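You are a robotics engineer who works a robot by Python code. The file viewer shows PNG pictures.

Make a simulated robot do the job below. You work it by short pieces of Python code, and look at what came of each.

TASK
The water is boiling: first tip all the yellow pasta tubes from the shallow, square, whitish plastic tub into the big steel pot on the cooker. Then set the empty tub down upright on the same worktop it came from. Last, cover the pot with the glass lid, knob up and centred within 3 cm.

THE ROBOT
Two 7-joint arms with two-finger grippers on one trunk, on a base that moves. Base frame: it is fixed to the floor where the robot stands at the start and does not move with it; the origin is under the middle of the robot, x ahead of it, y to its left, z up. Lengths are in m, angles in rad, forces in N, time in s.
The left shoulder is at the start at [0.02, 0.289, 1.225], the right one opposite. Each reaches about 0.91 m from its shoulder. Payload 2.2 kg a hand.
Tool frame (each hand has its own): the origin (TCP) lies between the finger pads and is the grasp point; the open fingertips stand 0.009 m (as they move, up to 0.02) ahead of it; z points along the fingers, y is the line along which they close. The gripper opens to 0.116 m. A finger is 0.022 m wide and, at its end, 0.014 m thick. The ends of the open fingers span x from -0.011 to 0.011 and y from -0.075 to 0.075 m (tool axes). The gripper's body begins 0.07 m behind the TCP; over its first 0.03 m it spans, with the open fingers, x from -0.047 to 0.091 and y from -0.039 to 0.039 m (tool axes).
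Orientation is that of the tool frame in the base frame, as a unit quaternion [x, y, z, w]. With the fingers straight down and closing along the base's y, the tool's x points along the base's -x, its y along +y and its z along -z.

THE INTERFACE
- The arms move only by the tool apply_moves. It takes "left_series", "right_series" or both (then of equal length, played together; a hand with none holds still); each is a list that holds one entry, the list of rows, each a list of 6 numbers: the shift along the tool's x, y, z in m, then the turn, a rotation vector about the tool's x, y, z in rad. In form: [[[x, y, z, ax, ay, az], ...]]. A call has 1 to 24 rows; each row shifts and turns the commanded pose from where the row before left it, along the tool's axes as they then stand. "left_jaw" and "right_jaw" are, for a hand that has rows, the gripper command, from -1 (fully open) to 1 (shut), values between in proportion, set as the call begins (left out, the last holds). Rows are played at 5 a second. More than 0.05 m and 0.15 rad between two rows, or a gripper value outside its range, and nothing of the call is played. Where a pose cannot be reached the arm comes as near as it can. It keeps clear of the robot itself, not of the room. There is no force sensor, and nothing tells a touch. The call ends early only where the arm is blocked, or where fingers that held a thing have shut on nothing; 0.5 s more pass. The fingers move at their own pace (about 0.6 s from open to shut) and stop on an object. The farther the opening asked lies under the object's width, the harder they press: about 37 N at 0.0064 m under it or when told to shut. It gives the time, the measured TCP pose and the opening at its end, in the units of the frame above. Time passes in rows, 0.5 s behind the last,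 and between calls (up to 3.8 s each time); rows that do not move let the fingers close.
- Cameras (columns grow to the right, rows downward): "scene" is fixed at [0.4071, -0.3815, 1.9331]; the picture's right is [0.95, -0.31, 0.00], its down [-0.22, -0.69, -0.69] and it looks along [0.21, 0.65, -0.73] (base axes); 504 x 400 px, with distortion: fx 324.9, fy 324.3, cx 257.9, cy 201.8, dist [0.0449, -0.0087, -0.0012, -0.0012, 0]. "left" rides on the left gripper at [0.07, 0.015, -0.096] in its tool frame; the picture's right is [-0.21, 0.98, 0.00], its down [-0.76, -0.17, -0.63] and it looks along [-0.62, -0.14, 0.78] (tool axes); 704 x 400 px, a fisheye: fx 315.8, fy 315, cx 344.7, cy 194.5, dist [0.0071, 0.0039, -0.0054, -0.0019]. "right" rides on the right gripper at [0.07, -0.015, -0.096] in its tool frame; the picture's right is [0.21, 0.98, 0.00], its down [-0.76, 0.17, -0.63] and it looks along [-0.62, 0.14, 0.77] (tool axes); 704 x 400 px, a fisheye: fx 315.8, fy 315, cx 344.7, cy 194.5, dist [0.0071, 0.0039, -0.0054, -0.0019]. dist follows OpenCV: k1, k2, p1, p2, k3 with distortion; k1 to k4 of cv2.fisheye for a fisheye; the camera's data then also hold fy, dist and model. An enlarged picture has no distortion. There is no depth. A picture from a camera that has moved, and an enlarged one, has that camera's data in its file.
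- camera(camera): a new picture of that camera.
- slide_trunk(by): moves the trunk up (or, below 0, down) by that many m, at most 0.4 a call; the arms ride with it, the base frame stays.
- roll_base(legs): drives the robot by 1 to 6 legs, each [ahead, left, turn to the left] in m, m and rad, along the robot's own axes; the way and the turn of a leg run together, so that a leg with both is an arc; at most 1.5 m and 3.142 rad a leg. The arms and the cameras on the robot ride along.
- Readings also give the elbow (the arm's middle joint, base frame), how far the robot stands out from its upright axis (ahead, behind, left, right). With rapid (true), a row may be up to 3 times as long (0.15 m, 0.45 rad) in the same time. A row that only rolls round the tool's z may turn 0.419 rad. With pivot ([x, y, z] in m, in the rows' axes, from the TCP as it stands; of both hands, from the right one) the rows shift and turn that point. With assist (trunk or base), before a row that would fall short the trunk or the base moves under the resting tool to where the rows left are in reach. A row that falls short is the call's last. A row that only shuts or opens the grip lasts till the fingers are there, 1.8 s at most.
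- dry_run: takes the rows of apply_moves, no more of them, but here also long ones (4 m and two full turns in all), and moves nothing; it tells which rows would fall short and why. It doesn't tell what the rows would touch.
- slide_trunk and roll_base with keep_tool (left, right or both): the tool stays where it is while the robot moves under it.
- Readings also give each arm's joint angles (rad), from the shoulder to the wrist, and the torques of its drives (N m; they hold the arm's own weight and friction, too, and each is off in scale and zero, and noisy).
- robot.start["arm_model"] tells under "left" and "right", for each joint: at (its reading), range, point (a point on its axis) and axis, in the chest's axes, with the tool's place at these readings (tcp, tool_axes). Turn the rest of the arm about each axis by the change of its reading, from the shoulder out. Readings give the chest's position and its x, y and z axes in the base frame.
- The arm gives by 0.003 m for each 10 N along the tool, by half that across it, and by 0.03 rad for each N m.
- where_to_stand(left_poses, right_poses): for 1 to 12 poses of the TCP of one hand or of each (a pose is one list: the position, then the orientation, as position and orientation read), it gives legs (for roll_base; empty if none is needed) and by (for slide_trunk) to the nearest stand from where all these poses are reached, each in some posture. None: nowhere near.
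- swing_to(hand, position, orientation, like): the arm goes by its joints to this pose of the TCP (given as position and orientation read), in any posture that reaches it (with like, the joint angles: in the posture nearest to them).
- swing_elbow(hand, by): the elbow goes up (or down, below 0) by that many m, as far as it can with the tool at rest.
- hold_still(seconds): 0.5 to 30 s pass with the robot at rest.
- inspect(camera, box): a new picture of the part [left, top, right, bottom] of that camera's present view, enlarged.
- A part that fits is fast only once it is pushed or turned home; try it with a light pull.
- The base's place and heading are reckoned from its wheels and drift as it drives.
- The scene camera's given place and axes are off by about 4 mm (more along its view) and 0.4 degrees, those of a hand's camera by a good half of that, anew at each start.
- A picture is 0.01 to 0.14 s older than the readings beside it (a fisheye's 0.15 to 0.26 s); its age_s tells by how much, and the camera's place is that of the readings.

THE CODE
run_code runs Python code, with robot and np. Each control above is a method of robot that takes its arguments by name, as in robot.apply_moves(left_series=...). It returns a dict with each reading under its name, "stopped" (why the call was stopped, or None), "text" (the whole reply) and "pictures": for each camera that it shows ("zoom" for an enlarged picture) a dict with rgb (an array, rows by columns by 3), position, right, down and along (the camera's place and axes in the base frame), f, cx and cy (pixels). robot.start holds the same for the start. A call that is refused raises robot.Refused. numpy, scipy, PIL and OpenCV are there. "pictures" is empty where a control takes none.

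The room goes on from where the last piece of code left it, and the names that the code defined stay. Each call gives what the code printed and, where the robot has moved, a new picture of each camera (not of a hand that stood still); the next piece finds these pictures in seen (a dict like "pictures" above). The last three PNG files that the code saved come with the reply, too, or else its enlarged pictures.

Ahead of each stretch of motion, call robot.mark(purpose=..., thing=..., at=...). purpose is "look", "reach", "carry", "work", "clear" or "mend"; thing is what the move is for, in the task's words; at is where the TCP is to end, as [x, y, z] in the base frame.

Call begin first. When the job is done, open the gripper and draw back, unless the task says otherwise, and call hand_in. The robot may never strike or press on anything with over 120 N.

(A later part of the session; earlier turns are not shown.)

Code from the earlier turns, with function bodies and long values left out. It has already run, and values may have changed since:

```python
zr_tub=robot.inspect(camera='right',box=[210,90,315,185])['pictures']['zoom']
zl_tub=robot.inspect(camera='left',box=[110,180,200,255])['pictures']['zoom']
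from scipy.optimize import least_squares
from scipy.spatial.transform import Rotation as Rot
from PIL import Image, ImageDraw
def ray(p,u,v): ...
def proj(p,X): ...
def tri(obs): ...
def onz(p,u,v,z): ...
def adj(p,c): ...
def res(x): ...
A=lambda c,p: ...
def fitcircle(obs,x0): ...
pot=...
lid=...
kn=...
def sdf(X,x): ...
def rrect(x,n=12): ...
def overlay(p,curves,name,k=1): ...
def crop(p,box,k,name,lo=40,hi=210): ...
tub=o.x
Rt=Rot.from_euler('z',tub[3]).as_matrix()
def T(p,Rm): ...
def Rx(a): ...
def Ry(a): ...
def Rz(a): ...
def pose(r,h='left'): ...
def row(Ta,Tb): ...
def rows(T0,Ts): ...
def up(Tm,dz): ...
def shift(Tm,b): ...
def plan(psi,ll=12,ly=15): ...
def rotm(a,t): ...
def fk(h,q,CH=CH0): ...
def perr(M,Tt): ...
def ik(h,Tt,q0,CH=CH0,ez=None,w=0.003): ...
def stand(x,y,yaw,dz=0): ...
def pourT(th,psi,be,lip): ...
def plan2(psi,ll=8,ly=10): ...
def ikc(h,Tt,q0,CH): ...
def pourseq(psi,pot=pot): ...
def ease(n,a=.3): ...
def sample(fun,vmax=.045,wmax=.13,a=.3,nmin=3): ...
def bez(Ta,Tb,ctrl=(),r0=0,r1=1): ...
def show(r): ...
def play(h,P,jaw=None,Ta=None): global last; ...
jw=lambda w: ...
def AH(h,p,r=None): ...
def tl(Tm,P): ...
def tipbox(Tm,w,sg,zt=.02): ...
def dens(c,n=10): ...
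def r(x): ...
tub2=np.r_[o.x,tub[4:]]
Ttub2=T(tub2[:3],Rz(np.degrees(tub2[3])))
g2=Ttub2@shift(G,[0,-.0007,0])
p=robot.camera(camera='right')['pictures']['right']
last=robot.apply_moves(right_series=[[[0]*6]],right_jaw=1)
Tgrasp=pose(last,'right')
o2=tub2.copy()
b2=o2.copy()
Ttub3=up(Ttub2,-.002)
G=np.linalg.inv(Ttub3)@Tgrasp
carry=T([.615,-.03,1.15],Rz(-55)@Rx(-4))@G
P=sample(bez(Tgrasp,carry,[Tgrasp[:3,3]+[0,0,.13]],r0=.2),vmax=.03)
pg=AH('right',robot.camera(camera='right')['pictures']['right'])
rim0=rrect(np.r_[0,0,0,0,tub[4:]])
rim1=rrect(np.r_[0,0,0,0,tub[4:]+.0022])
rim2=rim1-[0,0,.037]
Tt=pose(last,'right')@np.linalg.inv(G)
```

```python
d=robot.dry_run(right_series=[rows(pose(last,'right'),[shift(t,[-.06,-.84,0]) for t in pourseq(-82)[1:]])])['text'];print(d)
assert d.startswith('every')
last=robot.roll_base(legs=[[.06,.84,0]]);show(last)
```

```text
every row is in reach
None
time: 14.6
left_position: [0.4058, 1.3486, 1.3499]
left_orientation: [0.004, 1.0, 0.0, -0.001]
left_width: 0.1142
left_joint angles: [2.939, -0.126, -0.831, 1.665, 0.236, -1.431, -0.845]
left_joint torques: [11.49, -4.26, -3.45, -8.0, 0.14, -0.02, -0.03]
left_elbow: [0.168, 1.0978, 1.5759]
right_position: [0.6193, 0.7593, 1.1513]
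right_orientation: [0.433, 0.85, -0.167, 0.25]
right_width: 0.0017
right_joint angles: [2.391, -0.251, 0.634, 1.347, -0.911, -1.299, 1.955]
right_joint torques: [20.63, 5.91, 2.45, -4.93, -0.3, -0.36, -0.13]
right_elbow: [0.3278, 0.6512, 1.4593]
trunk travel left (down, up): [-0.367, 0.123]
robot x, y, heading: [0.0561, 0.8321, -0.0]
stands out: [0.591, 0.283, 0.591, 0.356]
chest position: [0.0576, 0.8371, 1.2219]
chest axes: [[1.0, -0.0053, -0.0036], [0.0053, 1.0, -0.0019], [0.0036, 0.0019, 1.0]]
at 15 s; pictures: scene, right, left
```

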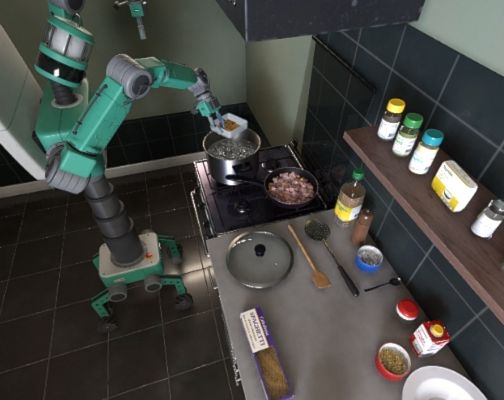

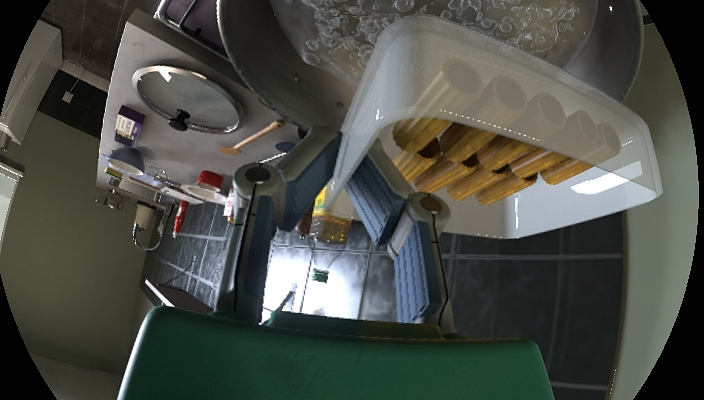

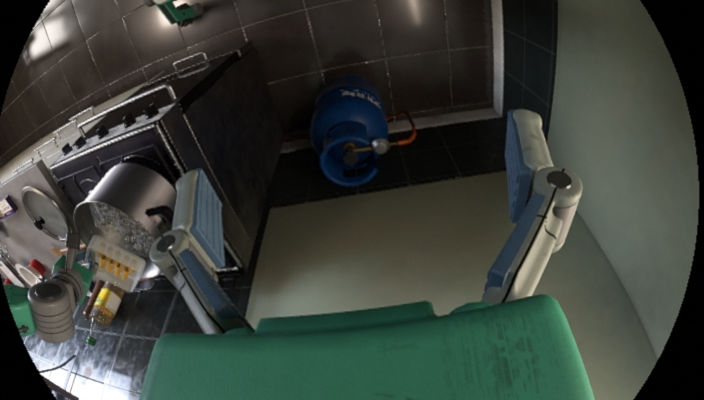

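```python
def circ(c,n=120):
    t=np.linspace(0,2*np.pi,n);return np.stack([c[0]+c[3]*np.cos(t),c[1]+c[3]*np.sin(t),0*t+c[2]],1)
Tt=pose(last,'right')@np.linalg.inv(G)
pr=AH('right',robot.camera(camera='right')['pictures']['right'])
cc=circ(pot);vis=((cc-pr['position'])@pr['along'])>0.01
overlay(pr,[c[None] for c in cc[vis][::5]][:18],'a.png',2)
zs=A('s',robot.inspect(camera='scene',box=[180,90,290,190])['pictures']['zoom'])
overlay(zs,[cc,tl(Tt,rim1)],'b.png',2)
zl=AH('left',robot.inspect(camera='left',box=[60,160,190,300])['pictures']['zoom'])
overlay(zl,[cc,tl(Tt,rim1)],'c.png',2)
```

```text
at 15 s; pictures: a.png, b.png, c.png
```

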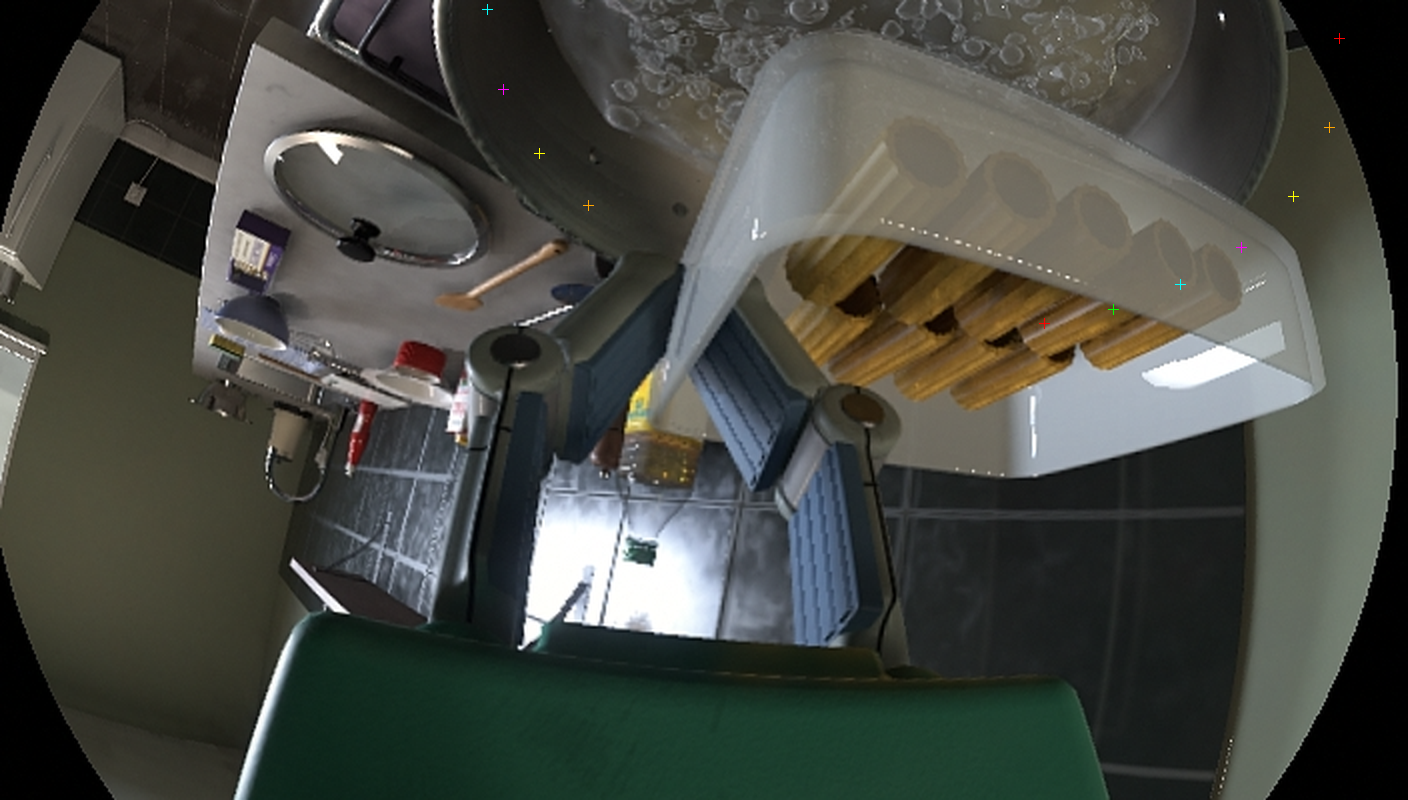

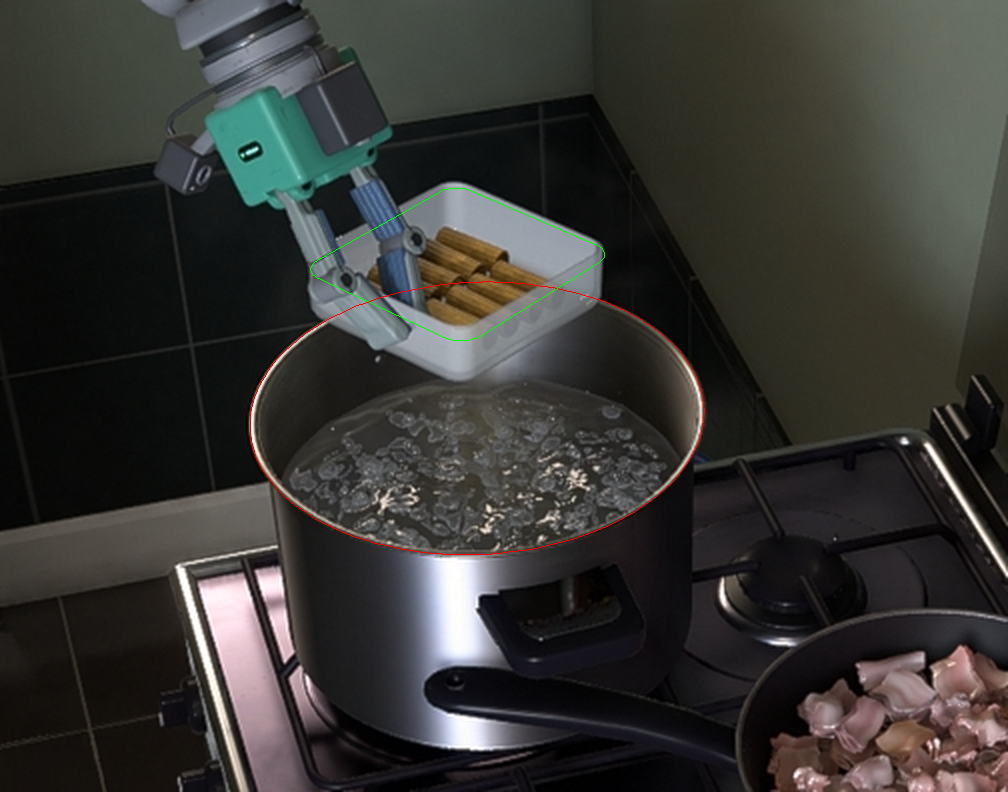

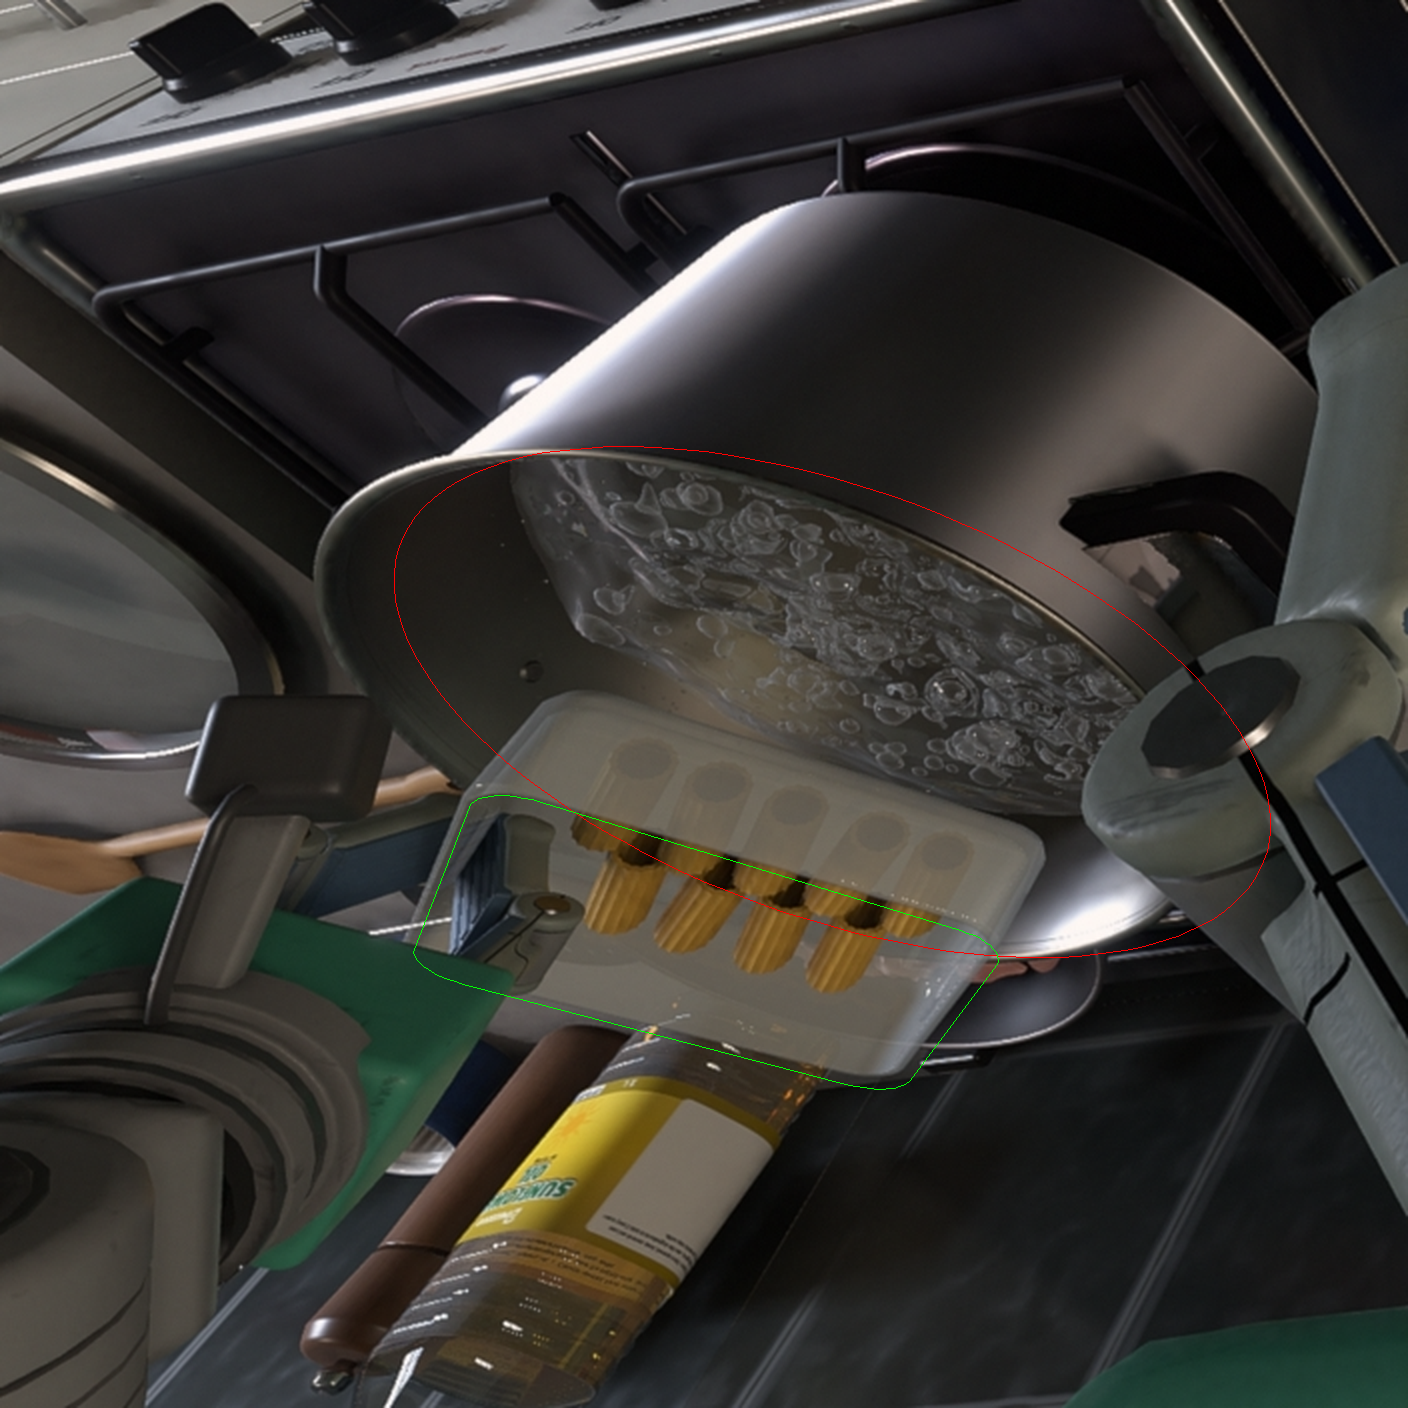

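```python
o_r=(pr,np.array([(433,20),(452,105),(500,178),(560,227),(610,255),(1287,60),(1277,135),(1247,200),(1281,10)])/2-.25)
o_l=(zl,np.array([(314,570),(350,500),(430,460),(540,448),(700,465),(900,526),(1050,612),(1140,690),(345,670),(420,755),(1100,942),(1165,908),(1030,957)])/2-.25)
o_s=(zs,np.array([(250,425),(705,408),(480,555),(330,318),(640,322),(320,514),(640,506)])/2-.25)
for n,ob in dict(r=[o_r],l=[o_l],rl=[o_r,o_l],rls=[o_r,o_l,o_s]).items():
    if len(ob)>1:print(n,*fitcircle(ob,pot))
def fitR(ob,R0):
    def r(x):return np.array([np.hypot(*(onz(p,u,v,x[2])[:2]-x[:2]))-R0 for p,uv in ob for u,v in uv])
    o=least_squares(r,pot[:3]);return o.x,np.round(o.fun*1000,1)
print('r',*fitR([o_r],pot[3]));print('l',*fitR([o_l],pot[3]))
print(zs['position'],pr['position'],zl['position'])
print('worktop corner',onz(pr,254/2,45/2,.905),'knob',onz(pr,356/2,247/2,.966))
print('tub',Tt[:3,3])
```

```text
rl [0.6638 0.763  1.0661 0.1265] [-0.4  0.7  1.7  0.  -2.4 -0.2 -0.3  0.5 -0.2 -0.1 -0.6 -0.8 -1.3 -0.8
  1.4  0.9  0.8  0.6  1.7 -0.6 -0.8  0.2]
rls [0.6631 0.7674 1.0697 0.1248] [  1.1   2.1   2.8   0.7  -2.2  -4.2  -4.7  -4.3  -3.8   1.5   1.8   2.1
   1.9   2.4   4.4   3.3   2.5   1.3   1.4  -2.1  -1.6  -1.7  -4.4   6.7
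  -4.4   2.7   6.7 -11.2  -1. ]
r [0.6632 0.7631 1.0658] [-0.9  0.4  1.7  0.4 -1.8 -0.3 -0.1  0.9 -0.4]
l [0.6642 0.7625 1.0659] [-0.2 -0.6 -0.7 -1.2 -0.8  1.5  0.9  0.8  0.5  1.5 -0.8 -0.9 -0.1]
[ 0.4102 -0.3827  1.933 ] [0.5455 0.8462 1.1912] [0.3349 1.3626 1.4456]
worktop corner [0.4509 0.3868 0.905 ] knob [0.6199 0.2524 0.966 ]
tub [0.6702 0.7973 1.1496]
at 15 s; pictures: none, as the robot has not moved
```

```python
from scipy.interpolate import PchipInterpolator as PI
potn=np.array([0.6638,0.763,1.066,0.1265])
Tn=pose(last,'right');Tt=Tn@np.linalg.inv(G)
e0=Rot.from_matrix(Tt[:3,:3]).as_euler('ZXY',degrees=True);lip0=tl(Tt,[[.056,0,0]])[0];print(e0,lip0)
psi=-82;dd=Rz(psi)@[1,0,0];ee=Rz(psi)@[0,1,0]
L_=lambda back,h,side=0:potn[:3]-back*dd+side*ee+[0,0,h]
key=np.array([[e0[2],e0[0],-e0[1],*lip0],
 [35,-70,7,*L_(.018,.058)],
 [70,-82,8,*L_(.038,.028)],
 [100,-82,8,*L_(.042,.018)],
 [118,-82,8,*L_(.040,.030)],
 [135,-82,8,*L_(.036,.068)]])
pf=PI(key[:,0],key[:,1:])
def tubT(th):
    k=pf(th);return pourT(th,k[0],k[1],k[2:])
def boxpts(x,y,z,n=7):return np.array(np.meshgrid(np.linspace(*x,n),np.linspace(*y,n),np.linspace(*z,n))).reshape(3,-1).T
hand=np.r_[boxpts((-.047,.047),(-.039,.039),(-.1,-.07)),boxpts((-.057,.047),(-.045,.045),(-.16,-.1)),boxpts((-.055,.055),(-.06,.06),(-.26,-.16)),boxpts((.05,.091),(-.035,.005),(-.12,-.075))]
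tubp=np.concatenate([dens(rim1,3)-[0,0,h] for h in(0,.018,.037)]+[boxpts((-.055,.055),(-.06,.06),(-.037,-.036))])
def clr(P):
    rr=np.hypot(*(P[:,:2]-potn[:2]).T)-potn[3];dz=np.maximum(P[:,2]-potn[2],0);return np.hypot(rr,dz).min()
for th in(0,20,35,50,70,85,100,110,118,126,135):
    M=tubT(th);print(th,(M@G)[:3,3],'tub',round(clr(tl(M,tubp)),3),'hand',round(clr(tl(M@G,hand)),3))
print(robot.dry_run(right_series=[rows(Tn,[tubT(t)@G for t in np.linspace(7,135,20)])])['text'])
```

```text
[-55.1269  -3.7355   0.003 ] [0.7023 0.7513 1.1496]
0 [0.6193 0.7593 1.1513] tub 0.044 hand 0.096
20 [0.594  0.7889 1.1582] tub 0.055 hand 0.144
35 [0.5898 0.8033 1.1605] tub 0.053 hand 0.16
50 [0.595  0.8133 1.1579] tub 0.042 hand 0.157
70 [0.6002 0.8134 1.1522] tub 0.033 hand 0.126
85 [0.6023 0.8027 1.1491] tub 0.031 hand 0.101
100 [0.6041 0.79   1.1459] tub 0.032 hand 0.075
110 [0.6052 0.78   1.1483] tub 0.04 hand 0.055
118 [0.6059 0.7718 1.1531] tub 0.051 hand 0.041
126 [0.6066 0.7637 1.1631] tub 0.067 hand 0.032
135 [0.6071 0.7546 1.1823] tub 0.085 hand 0.03
every row is in reach
at 15 s; pictures: scene
```

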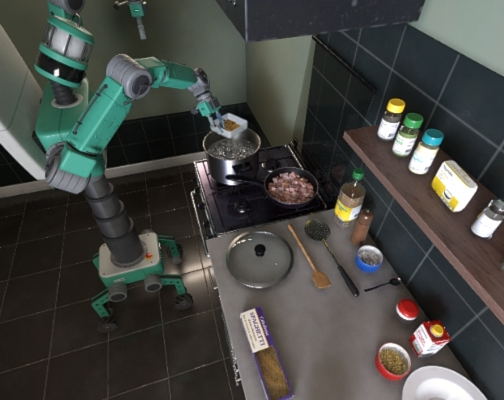

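```python
ths=np.cumsum([3,6,7.2,7.2,7.2,7.2,7.2,7.2,7.2,7,6.5,6,5.5,5,4.5,4.5,4.5,4.5,4.5,4.5,4.5,4,3,1.5]);print(ths[-1])
P=[tubT(t)@G for t in ths];rr=np.array(rows(Tn,P));print(np.linalg.norm(rr[:,3:],axis=1).max())
robot.mark(purpose='work',thing='tip the pasta tubes from the tub into the steel pot',at=[float(v) for v in P[-1][:3,3]])
play('right',P)
zs=A('s',robot.inspect(camera='scene',box=[180,90,290,190])['pictures']['zoom'])
zl=AH('left',robot.inspect(camera='left',box=[60,160,190,300])['pictures']['zoom'])
Image.fromarray(zs['rgb']).resize((1008,792),Image.LANCZOS).save('a.png');Image.fromarray(zl['rgb']).save('b.png')
```

```text
129.4
0.14428915727269112
None
time: 19.8
left_position: [0.4056, 1.3494, 1.3494]
left_orientation: [0.004, 1.0, -0.001, -0.001]
left_width: 0.1142
left_joint angles: [2.937, -0.115, -0.834, 1.663, 0.232, -1.429, -0.85]
left_joint torques: [11.72, -5.12, -2.82, -8.29, 0.16, -0.05, 0.03]
left_elbow: [0.1687, 1.1029, 1.5755]
right_position: [0.606, 0.7621, 1.1702]
right_orientation: [-0.482, -0.476, -0.444, 0.587]
right_width: 0.0017
right_joint angles: [1.538, 0.672, 1.436, 1.475, 0.211, -0.93, 1.45]
right_joint torques: [23.39, -0.09, 8.34, 0.23, 0.99, -0.42, -0.16]
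right_elbow: [0.3743, 0.3422, 1.2098]
right joints allow a turn about the tool's z of: [2.094, -5.061]
trunk travel left (down, up): [-0.367, 0.123]
robot x, y, heading: [0.0561, 0.8324, -0.0]
stands out: [0.635, 0.284, 0.593, 0.566]
chest position: [0.0593, 0.8335, 1.2229]
chest axes: [[1.0, -0.0054, -0.0038], [0.0054, 1.0, 0.0], [0.0038, 0.0, 1.0]]
at 20 s; pictures: scene, right, a.png, b.png
```

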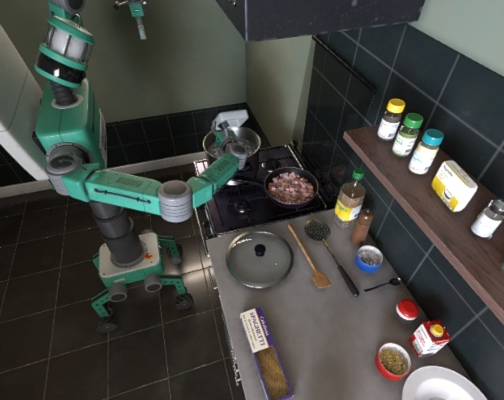

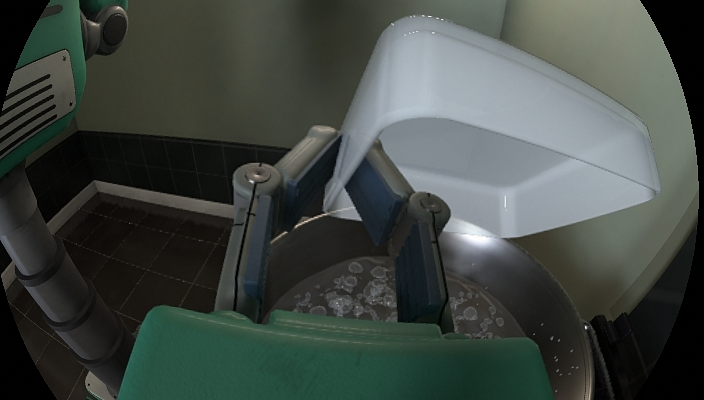

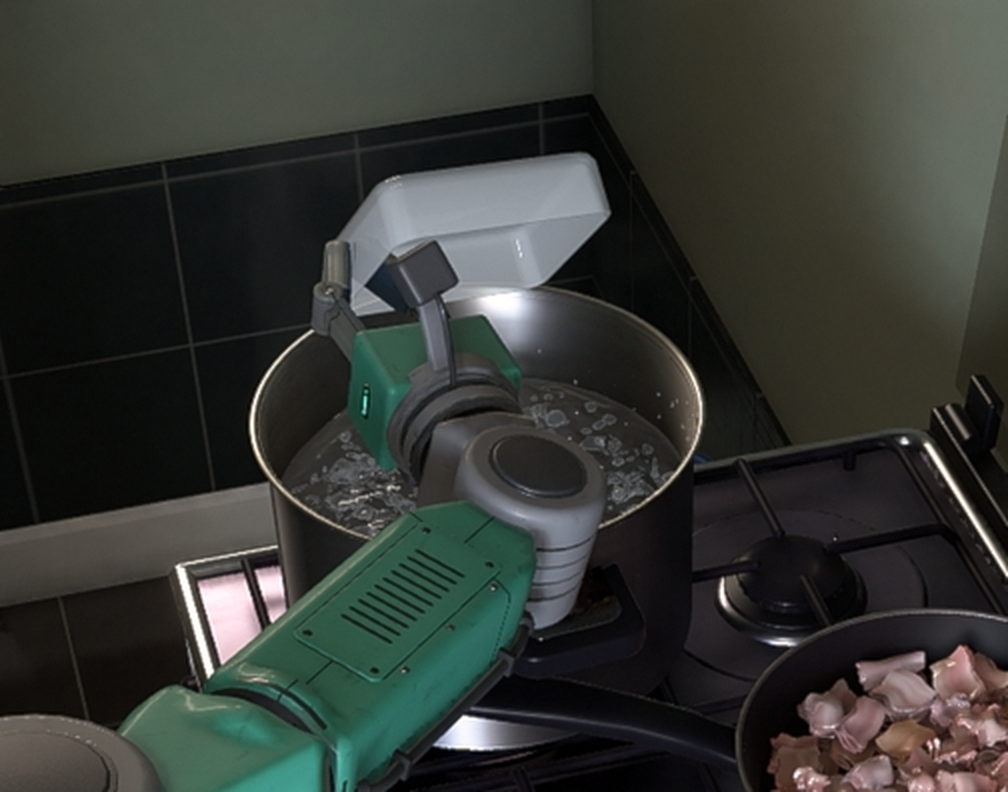

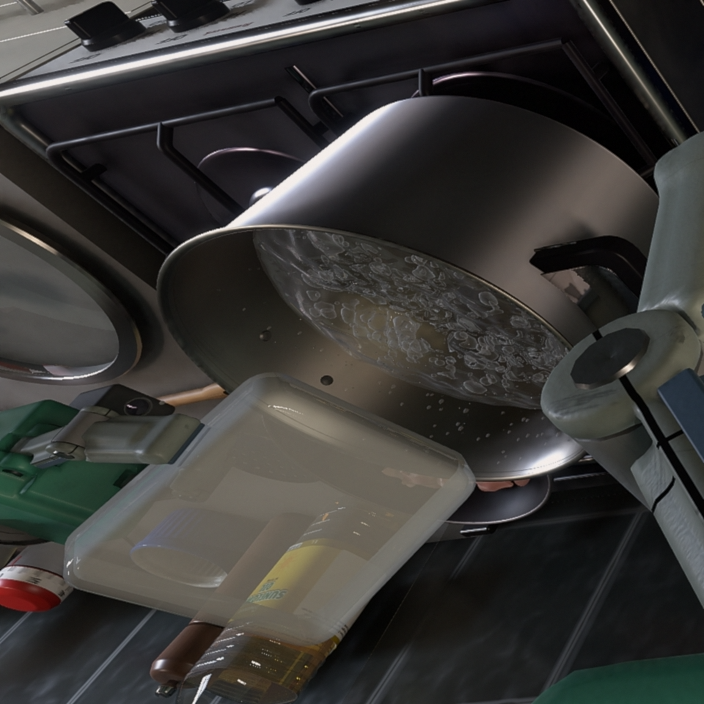

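```python
Tn=pose(last,'right')
BY=0.22;dy=last['robot x, y, heading'][1]-BY
Te=shift(Tgrasp,[0,dy,0.19])
P=sample(bez(Tn,Te,[Tn[:3,3]+[0,-.02,.03],Te[:3,3]+[-.02,.06,.06]]),vmax=.04,wmax=.147,a=.2);print(len(P))
ct=min(clr(tl(M@np.linalg.inv(G),tubp)) for M in P);chh=min(clr(tl(M,hand)) for M in P);print(ct,chh)
assert ct>.03 and chh>.028
robot.mark(purpose='carry',thing='empty tub back to the worktop',at=[float(v) for v in Tgrasp[:3,3]])
play('right',P)
zs=A('s',robot.inspect(camera='scene',box=[180,105,330,235])['pictures']['zoom'])
Image.fromarray(zs['rgb']).resize((1008,792),Image.LANCZOS).save('a.png')
```

```text
22
0.034353768491625296 0.03293554460660411
None
time: 25.4
left_position: [0.4057, 1.3494, 1.3494]
left_orientation: [0.004, 1.0, -0.001, -0.001]
left_width: 0.1142
left_joint angles: [2.937, -0.115, -0.834, 1.662, 0.232, -1.429, -0.848]
left_joint torques: [11.73, -4.91, -2.73, -8.14, 0.25, -0.11, 0.05]
left_elbow: [0.1687, 1.1029, 1.5755]
right_position: [0.6461, 0.4883, 1.1322]
right_orientation: [0.321, 0.898, -0.104, 0.283]
right_width: 0.0017
right_joint angles: [2.409, 0.517, 0.604, 1.798, -1.59, -1.089, 1.765]
right_joint torques: [19.65, -4.19, 5.51, -3.9, -0.39, -0.07, -0.03]
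right_elbow: [0.3071, 0.378, 1.4469]
right joints allow a turn about the tool's z of: [1.222, -4.712]
trunk travel left (down, up): [-0.367, 0.123]
robot x, y, heading: [0.0561, 0.8324, -0.0]
stands out: [0.617, 0.284, 0.593, 0.535]
chest position: [0.0589, 0.8335, 1.2226]
chest axes: [[1.0, -0.0054, -0.0035], [0.0054, 1.0, 0.0], [0.0035, 0.0, 1.0]]
at 25 s; pictures: scene, right, a.png
```

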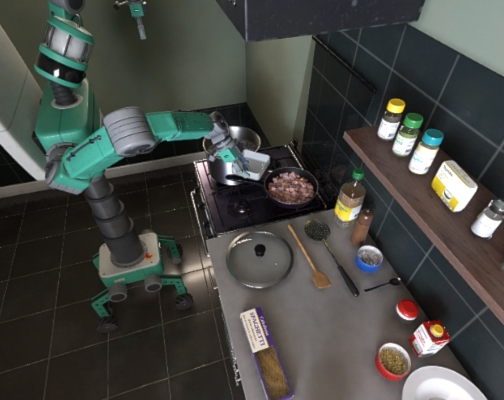

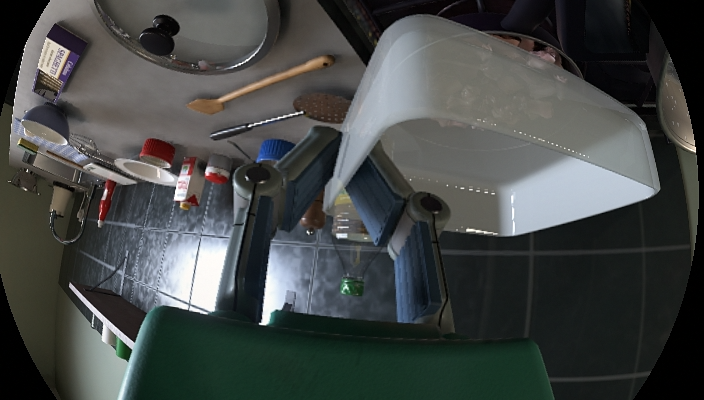

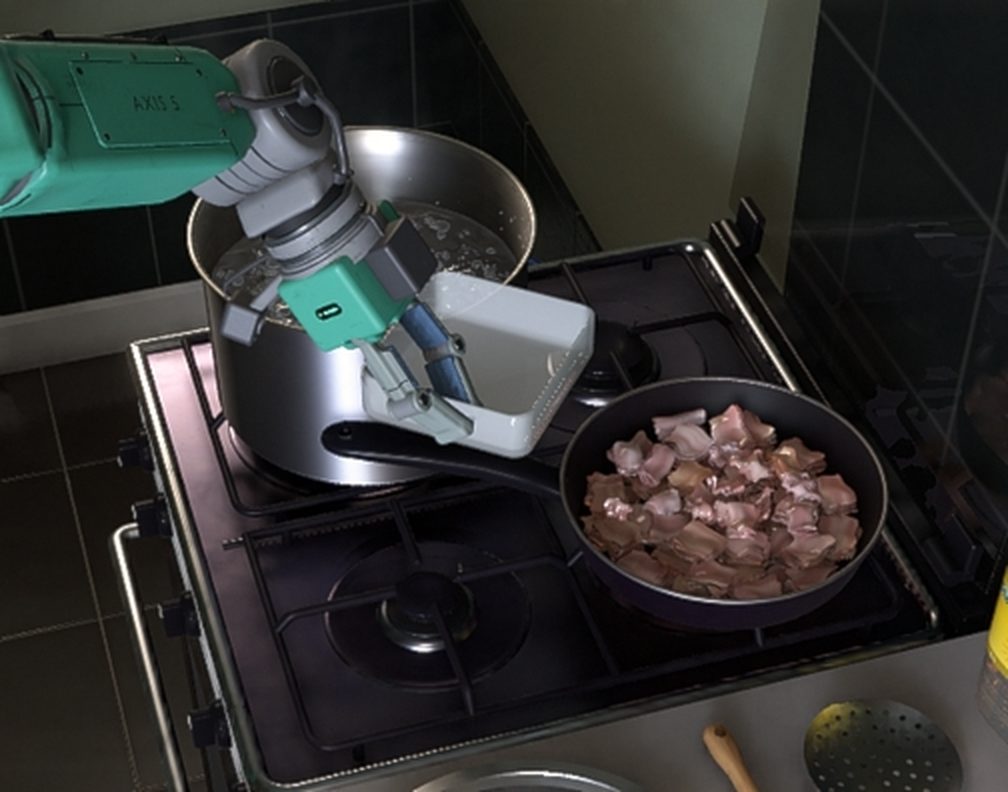

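```python
last=robot.roll_base(legs=[[0.005,-float(dy),0]]);show(last)
zl=AH('left',robot.inspect(camera='left',box=[230,100,520,330])['pictures']['zoom'])
zlid=AH('left',robot.inspect(camera='left',box=[70,100,220,230])['pictures']['zoom'])
overlay(zl,[circ(pot),circ(potn)],'a.png',2)
overlay(zlid,[circ(lid),circ(kn)],'b.png',1)
pr=AH('right',robot.camera(camera='right')['pictures']['right'])
Tt=pose(last,'right')@np.linalg.inv(G)
overlay(pr,[dens(tl(Tt,c)) for c in(rim0,rim1,rim2)],'c.png',2)
```

```text
None
time: 29.0
left_position: [0.4124, 0.7402, 1.348]
left_orientation: [0.006, 1.0, -0.002, -0.001]
left_width: 0.1142
left_joint angles: [2.936, -0.11, -0.836, 1.658, 0.232, -1.428, -0.85]
left_joint torques: [12.42, -5.62, -2.16, -7.73, 0.27, -0.16, 0.05]
left_elbow: [0.1774, 0.4936, 1.5757]
right_position: [0.6486, -0.122, 1.1329]
right_orientation: [0.323, 0.897, -0.107, 0.283]
right_width: 0.0017
right_joint angles: [2.407, 0.51, 0.606, 1.796, -1.588, -1.091, 1.766]
right_joint torques: [20.81, -2.86, 5.48, -3.51, -0.43, -0.07, -0.19]
right_elbow: [0.3097, -0.2315, 1.4474]
trunk travel left (down, up): [-0.367, 0.123]
robot x, y, heading: [0.0531, 0.2273, -0.012]
stands out: [0.618, 0.286, 0.596, 0.531]
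chest position: [0.0623, 0.2242, 1.2216]
chest axes: [[0.9999, -0.0119, -0.0035], [0.0119, 0.9999, -0.0007], [0.0035, 0.0007, 1.0]]
at 29 s; pictures: scene, right, left, a.png, b.png, c.png
```

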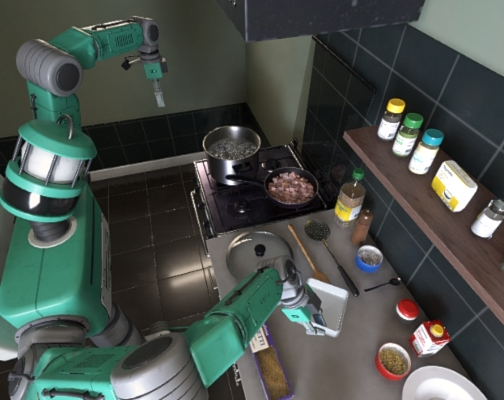

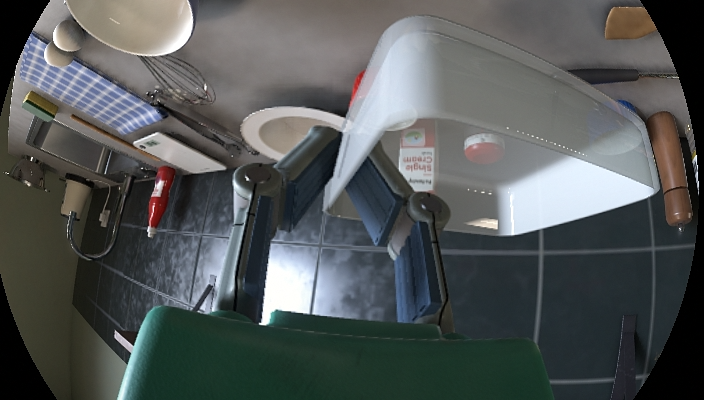

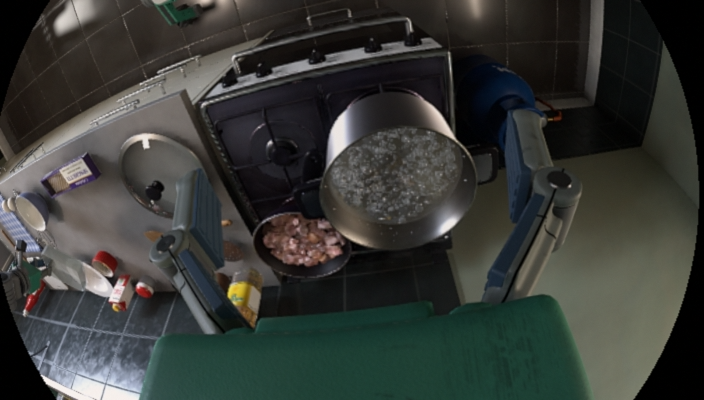

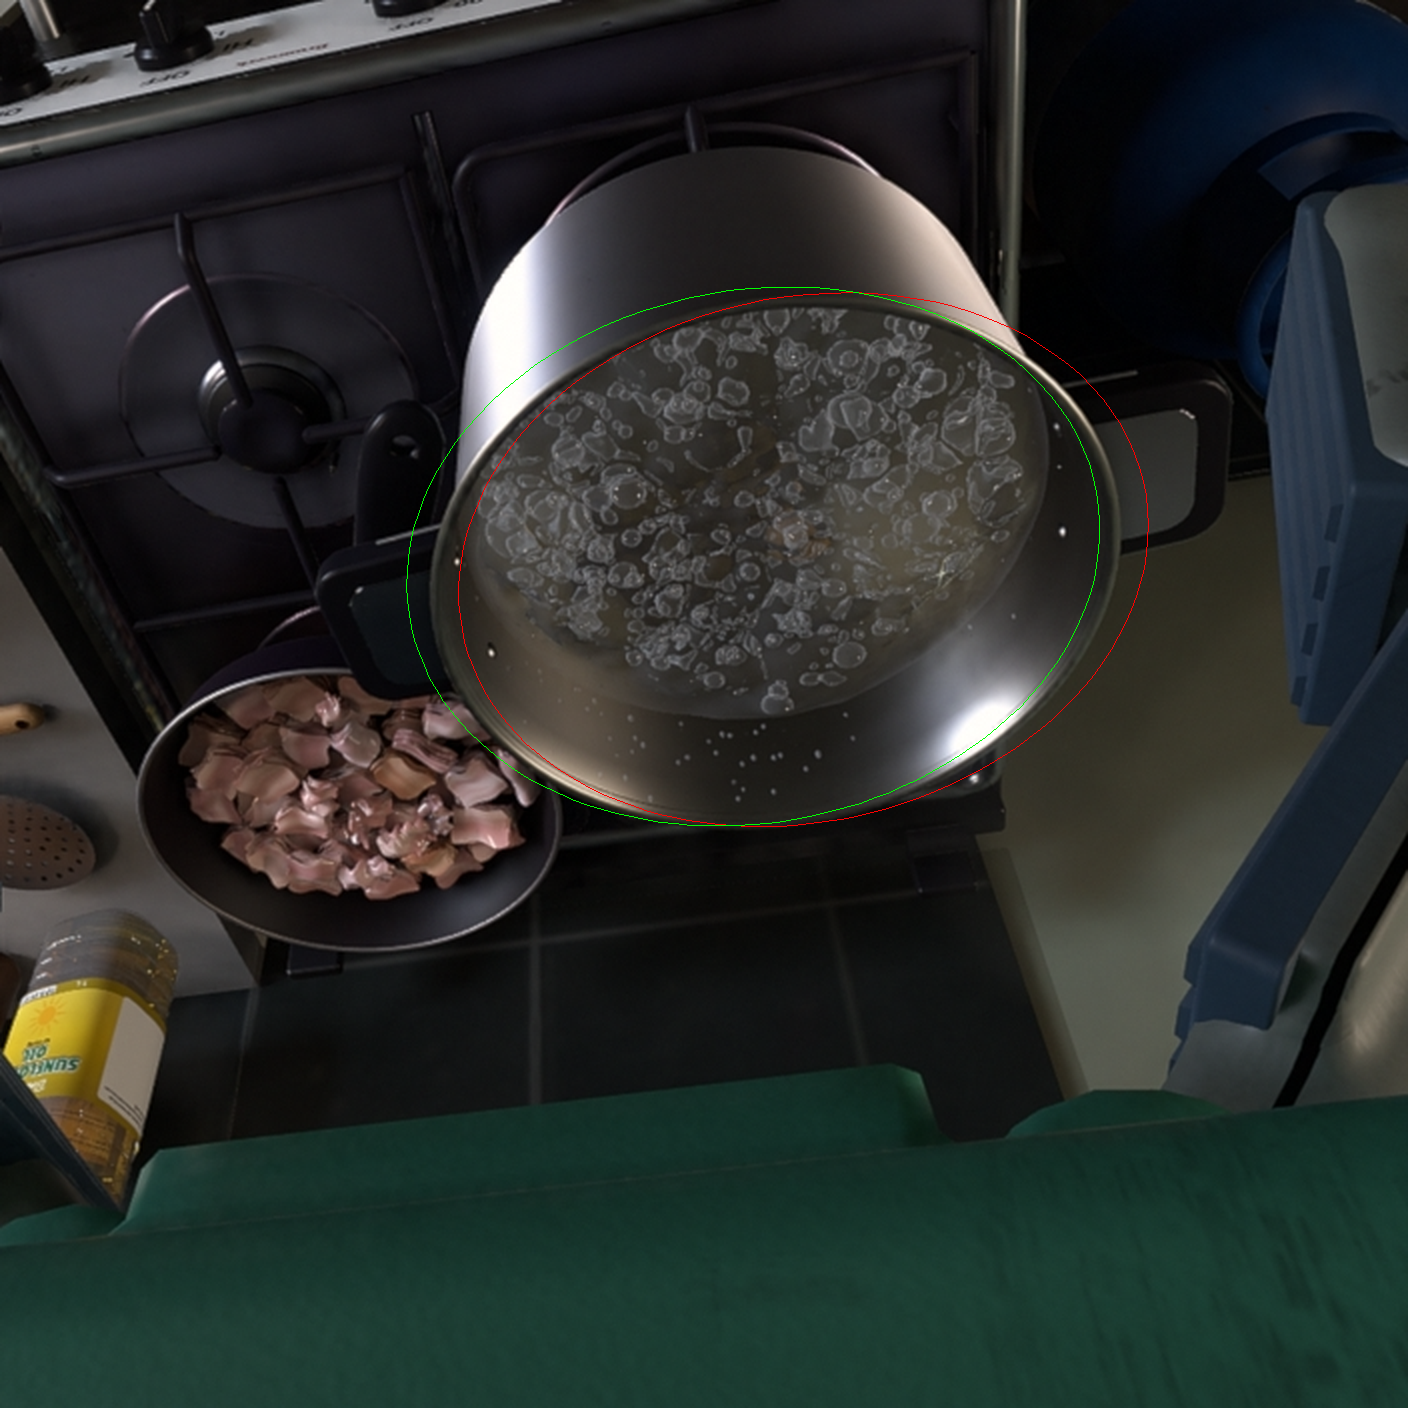

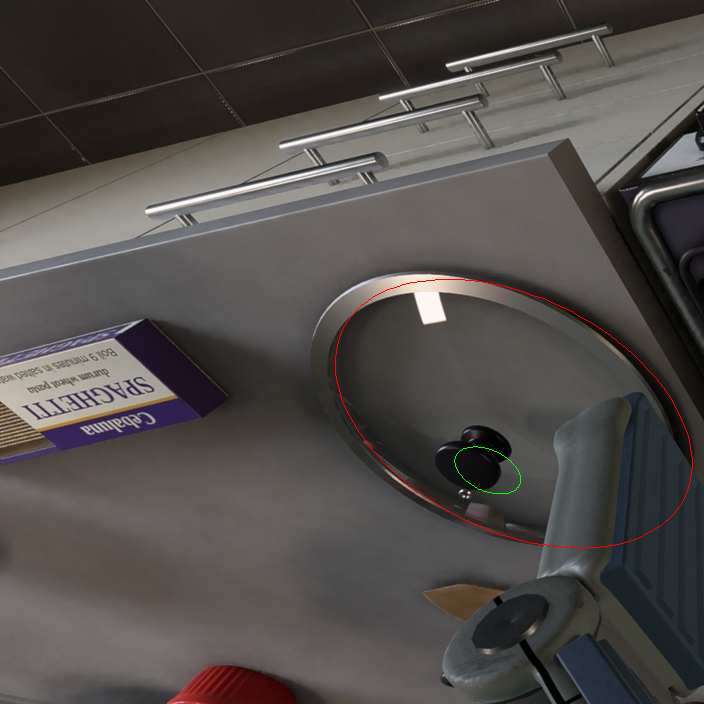

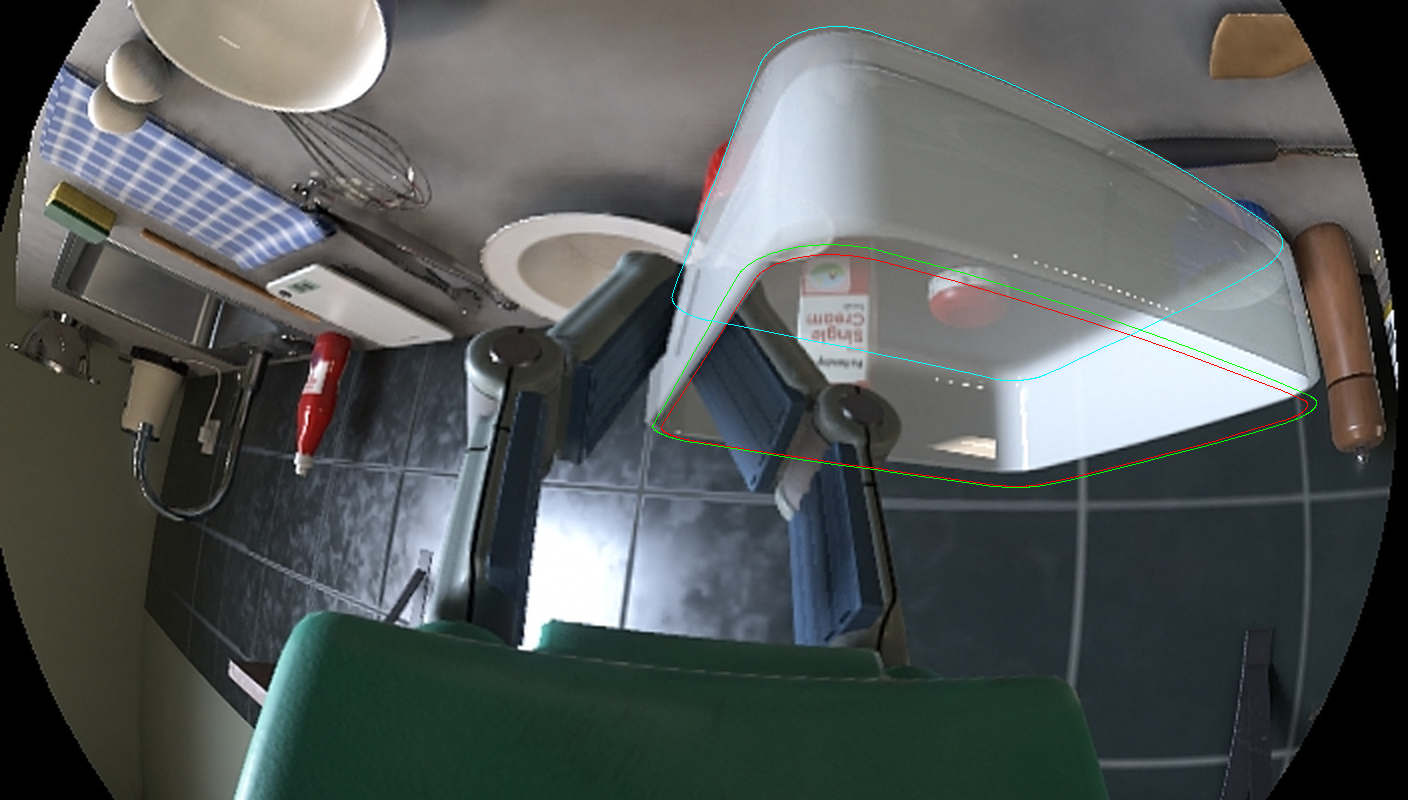

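```python
o_l=(zl,np.array([(430,590),(1121,540),(790,297),(750,829),(600,349),(490,442),(1000,346),(1085,425),(1060,680),(950,771),(480,730),(580,798)])/2-.25)
print('pot',*fitR([o_l],pot[3]))
pot3=np.r_[fitR([o_l],pot[3])[0],pot[3]]
print('knob',onz(zlid,468,465,.964),'corner',onz(zlid,547,152,.903),'b1',onz(zlid,128,338,.932))
z=robot.inspect(camera='left',box=[325,120,470,235])['pictures']['zoom'];crop(z,[0,0,704,704],1.5,'a.png',20,150)
Tn=pose(last,'right')
Rc=Rt@Rx(1.3)@Ry(-.8)@Rt.T
Te=T([.650,-.128,Tgrasp[2,3]+.001],Rc@Tgrasp[:3,:3])
P=sample(bez(Tn,Te),vmax=.03,a=.45);print(len(P))
play('right',P)
pr=AH('right',robot.camera(camera='right')['pictures']['right']);Image.fromarray(pr['rgb']).resize((1408,800),Image.LANCZOS).save('b.png')
```

```text
pot [0.6706 0.7697 1.0628] [-0.3  1.7  0.2  0.5  0.  -1.2 -0.2  0.2 -0.9 -1.5  1.3  0.1]
knob [0.6249 0.2523 0.964 ] corner [0.4523 0.399  0.903 ] b1 [0.4944 0.0643 0.932 ]
12
None
time: 31.8
left_position: [0.4127, 0.737, 1.3489]
left_orientation: [0.006, 1.0, -0.001, -0.001]
left_width: 0.1142
left_joint angles: [2.937, -0.115, -0.834, 1.662, 0.232, -1.428, -0.85]
left_joint torques: [11.47, -4.99, -3.0, -7.9, 0.19, -0.11, 0.07]
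left_elbow: [0.1757, 0.4906, 1.5754]
right_position: [0.6486, -0.1284, 0.9421]
right_orientation: [0.328, 0.894, -0.093, 0.291]
right_width: 0.0017
right_joint angles: [2.058, 0.461, 0.506, 1.785, -1.995, -0.902, 2.176]
right_joint torques: [21.33, -1.64, 4.58, -2.23, -0.14, -0.38, -0.2]
right_elbow: [0.3782, -0.2159, 1.3569]
right joints allow a turn about the tool's z of: [1.047, -5.585]
trunk travel left (down, up): [-0.367, 0.123]
robot x, y, heading: [0.0531, 0.2268, -0.012]
stands out: [0.619, 0.286, 0.593, 0.517]
chest position: [0.0627, 0.2244, 1.2236]
chest axes: [[0.9999, -0.0118, -0.0036], [0.0118, 0.9999, -0.0001], [0.0036, 0.0001, 1.0]]
at 32 s; pictures: scene, right, left, a.png, b.png
```

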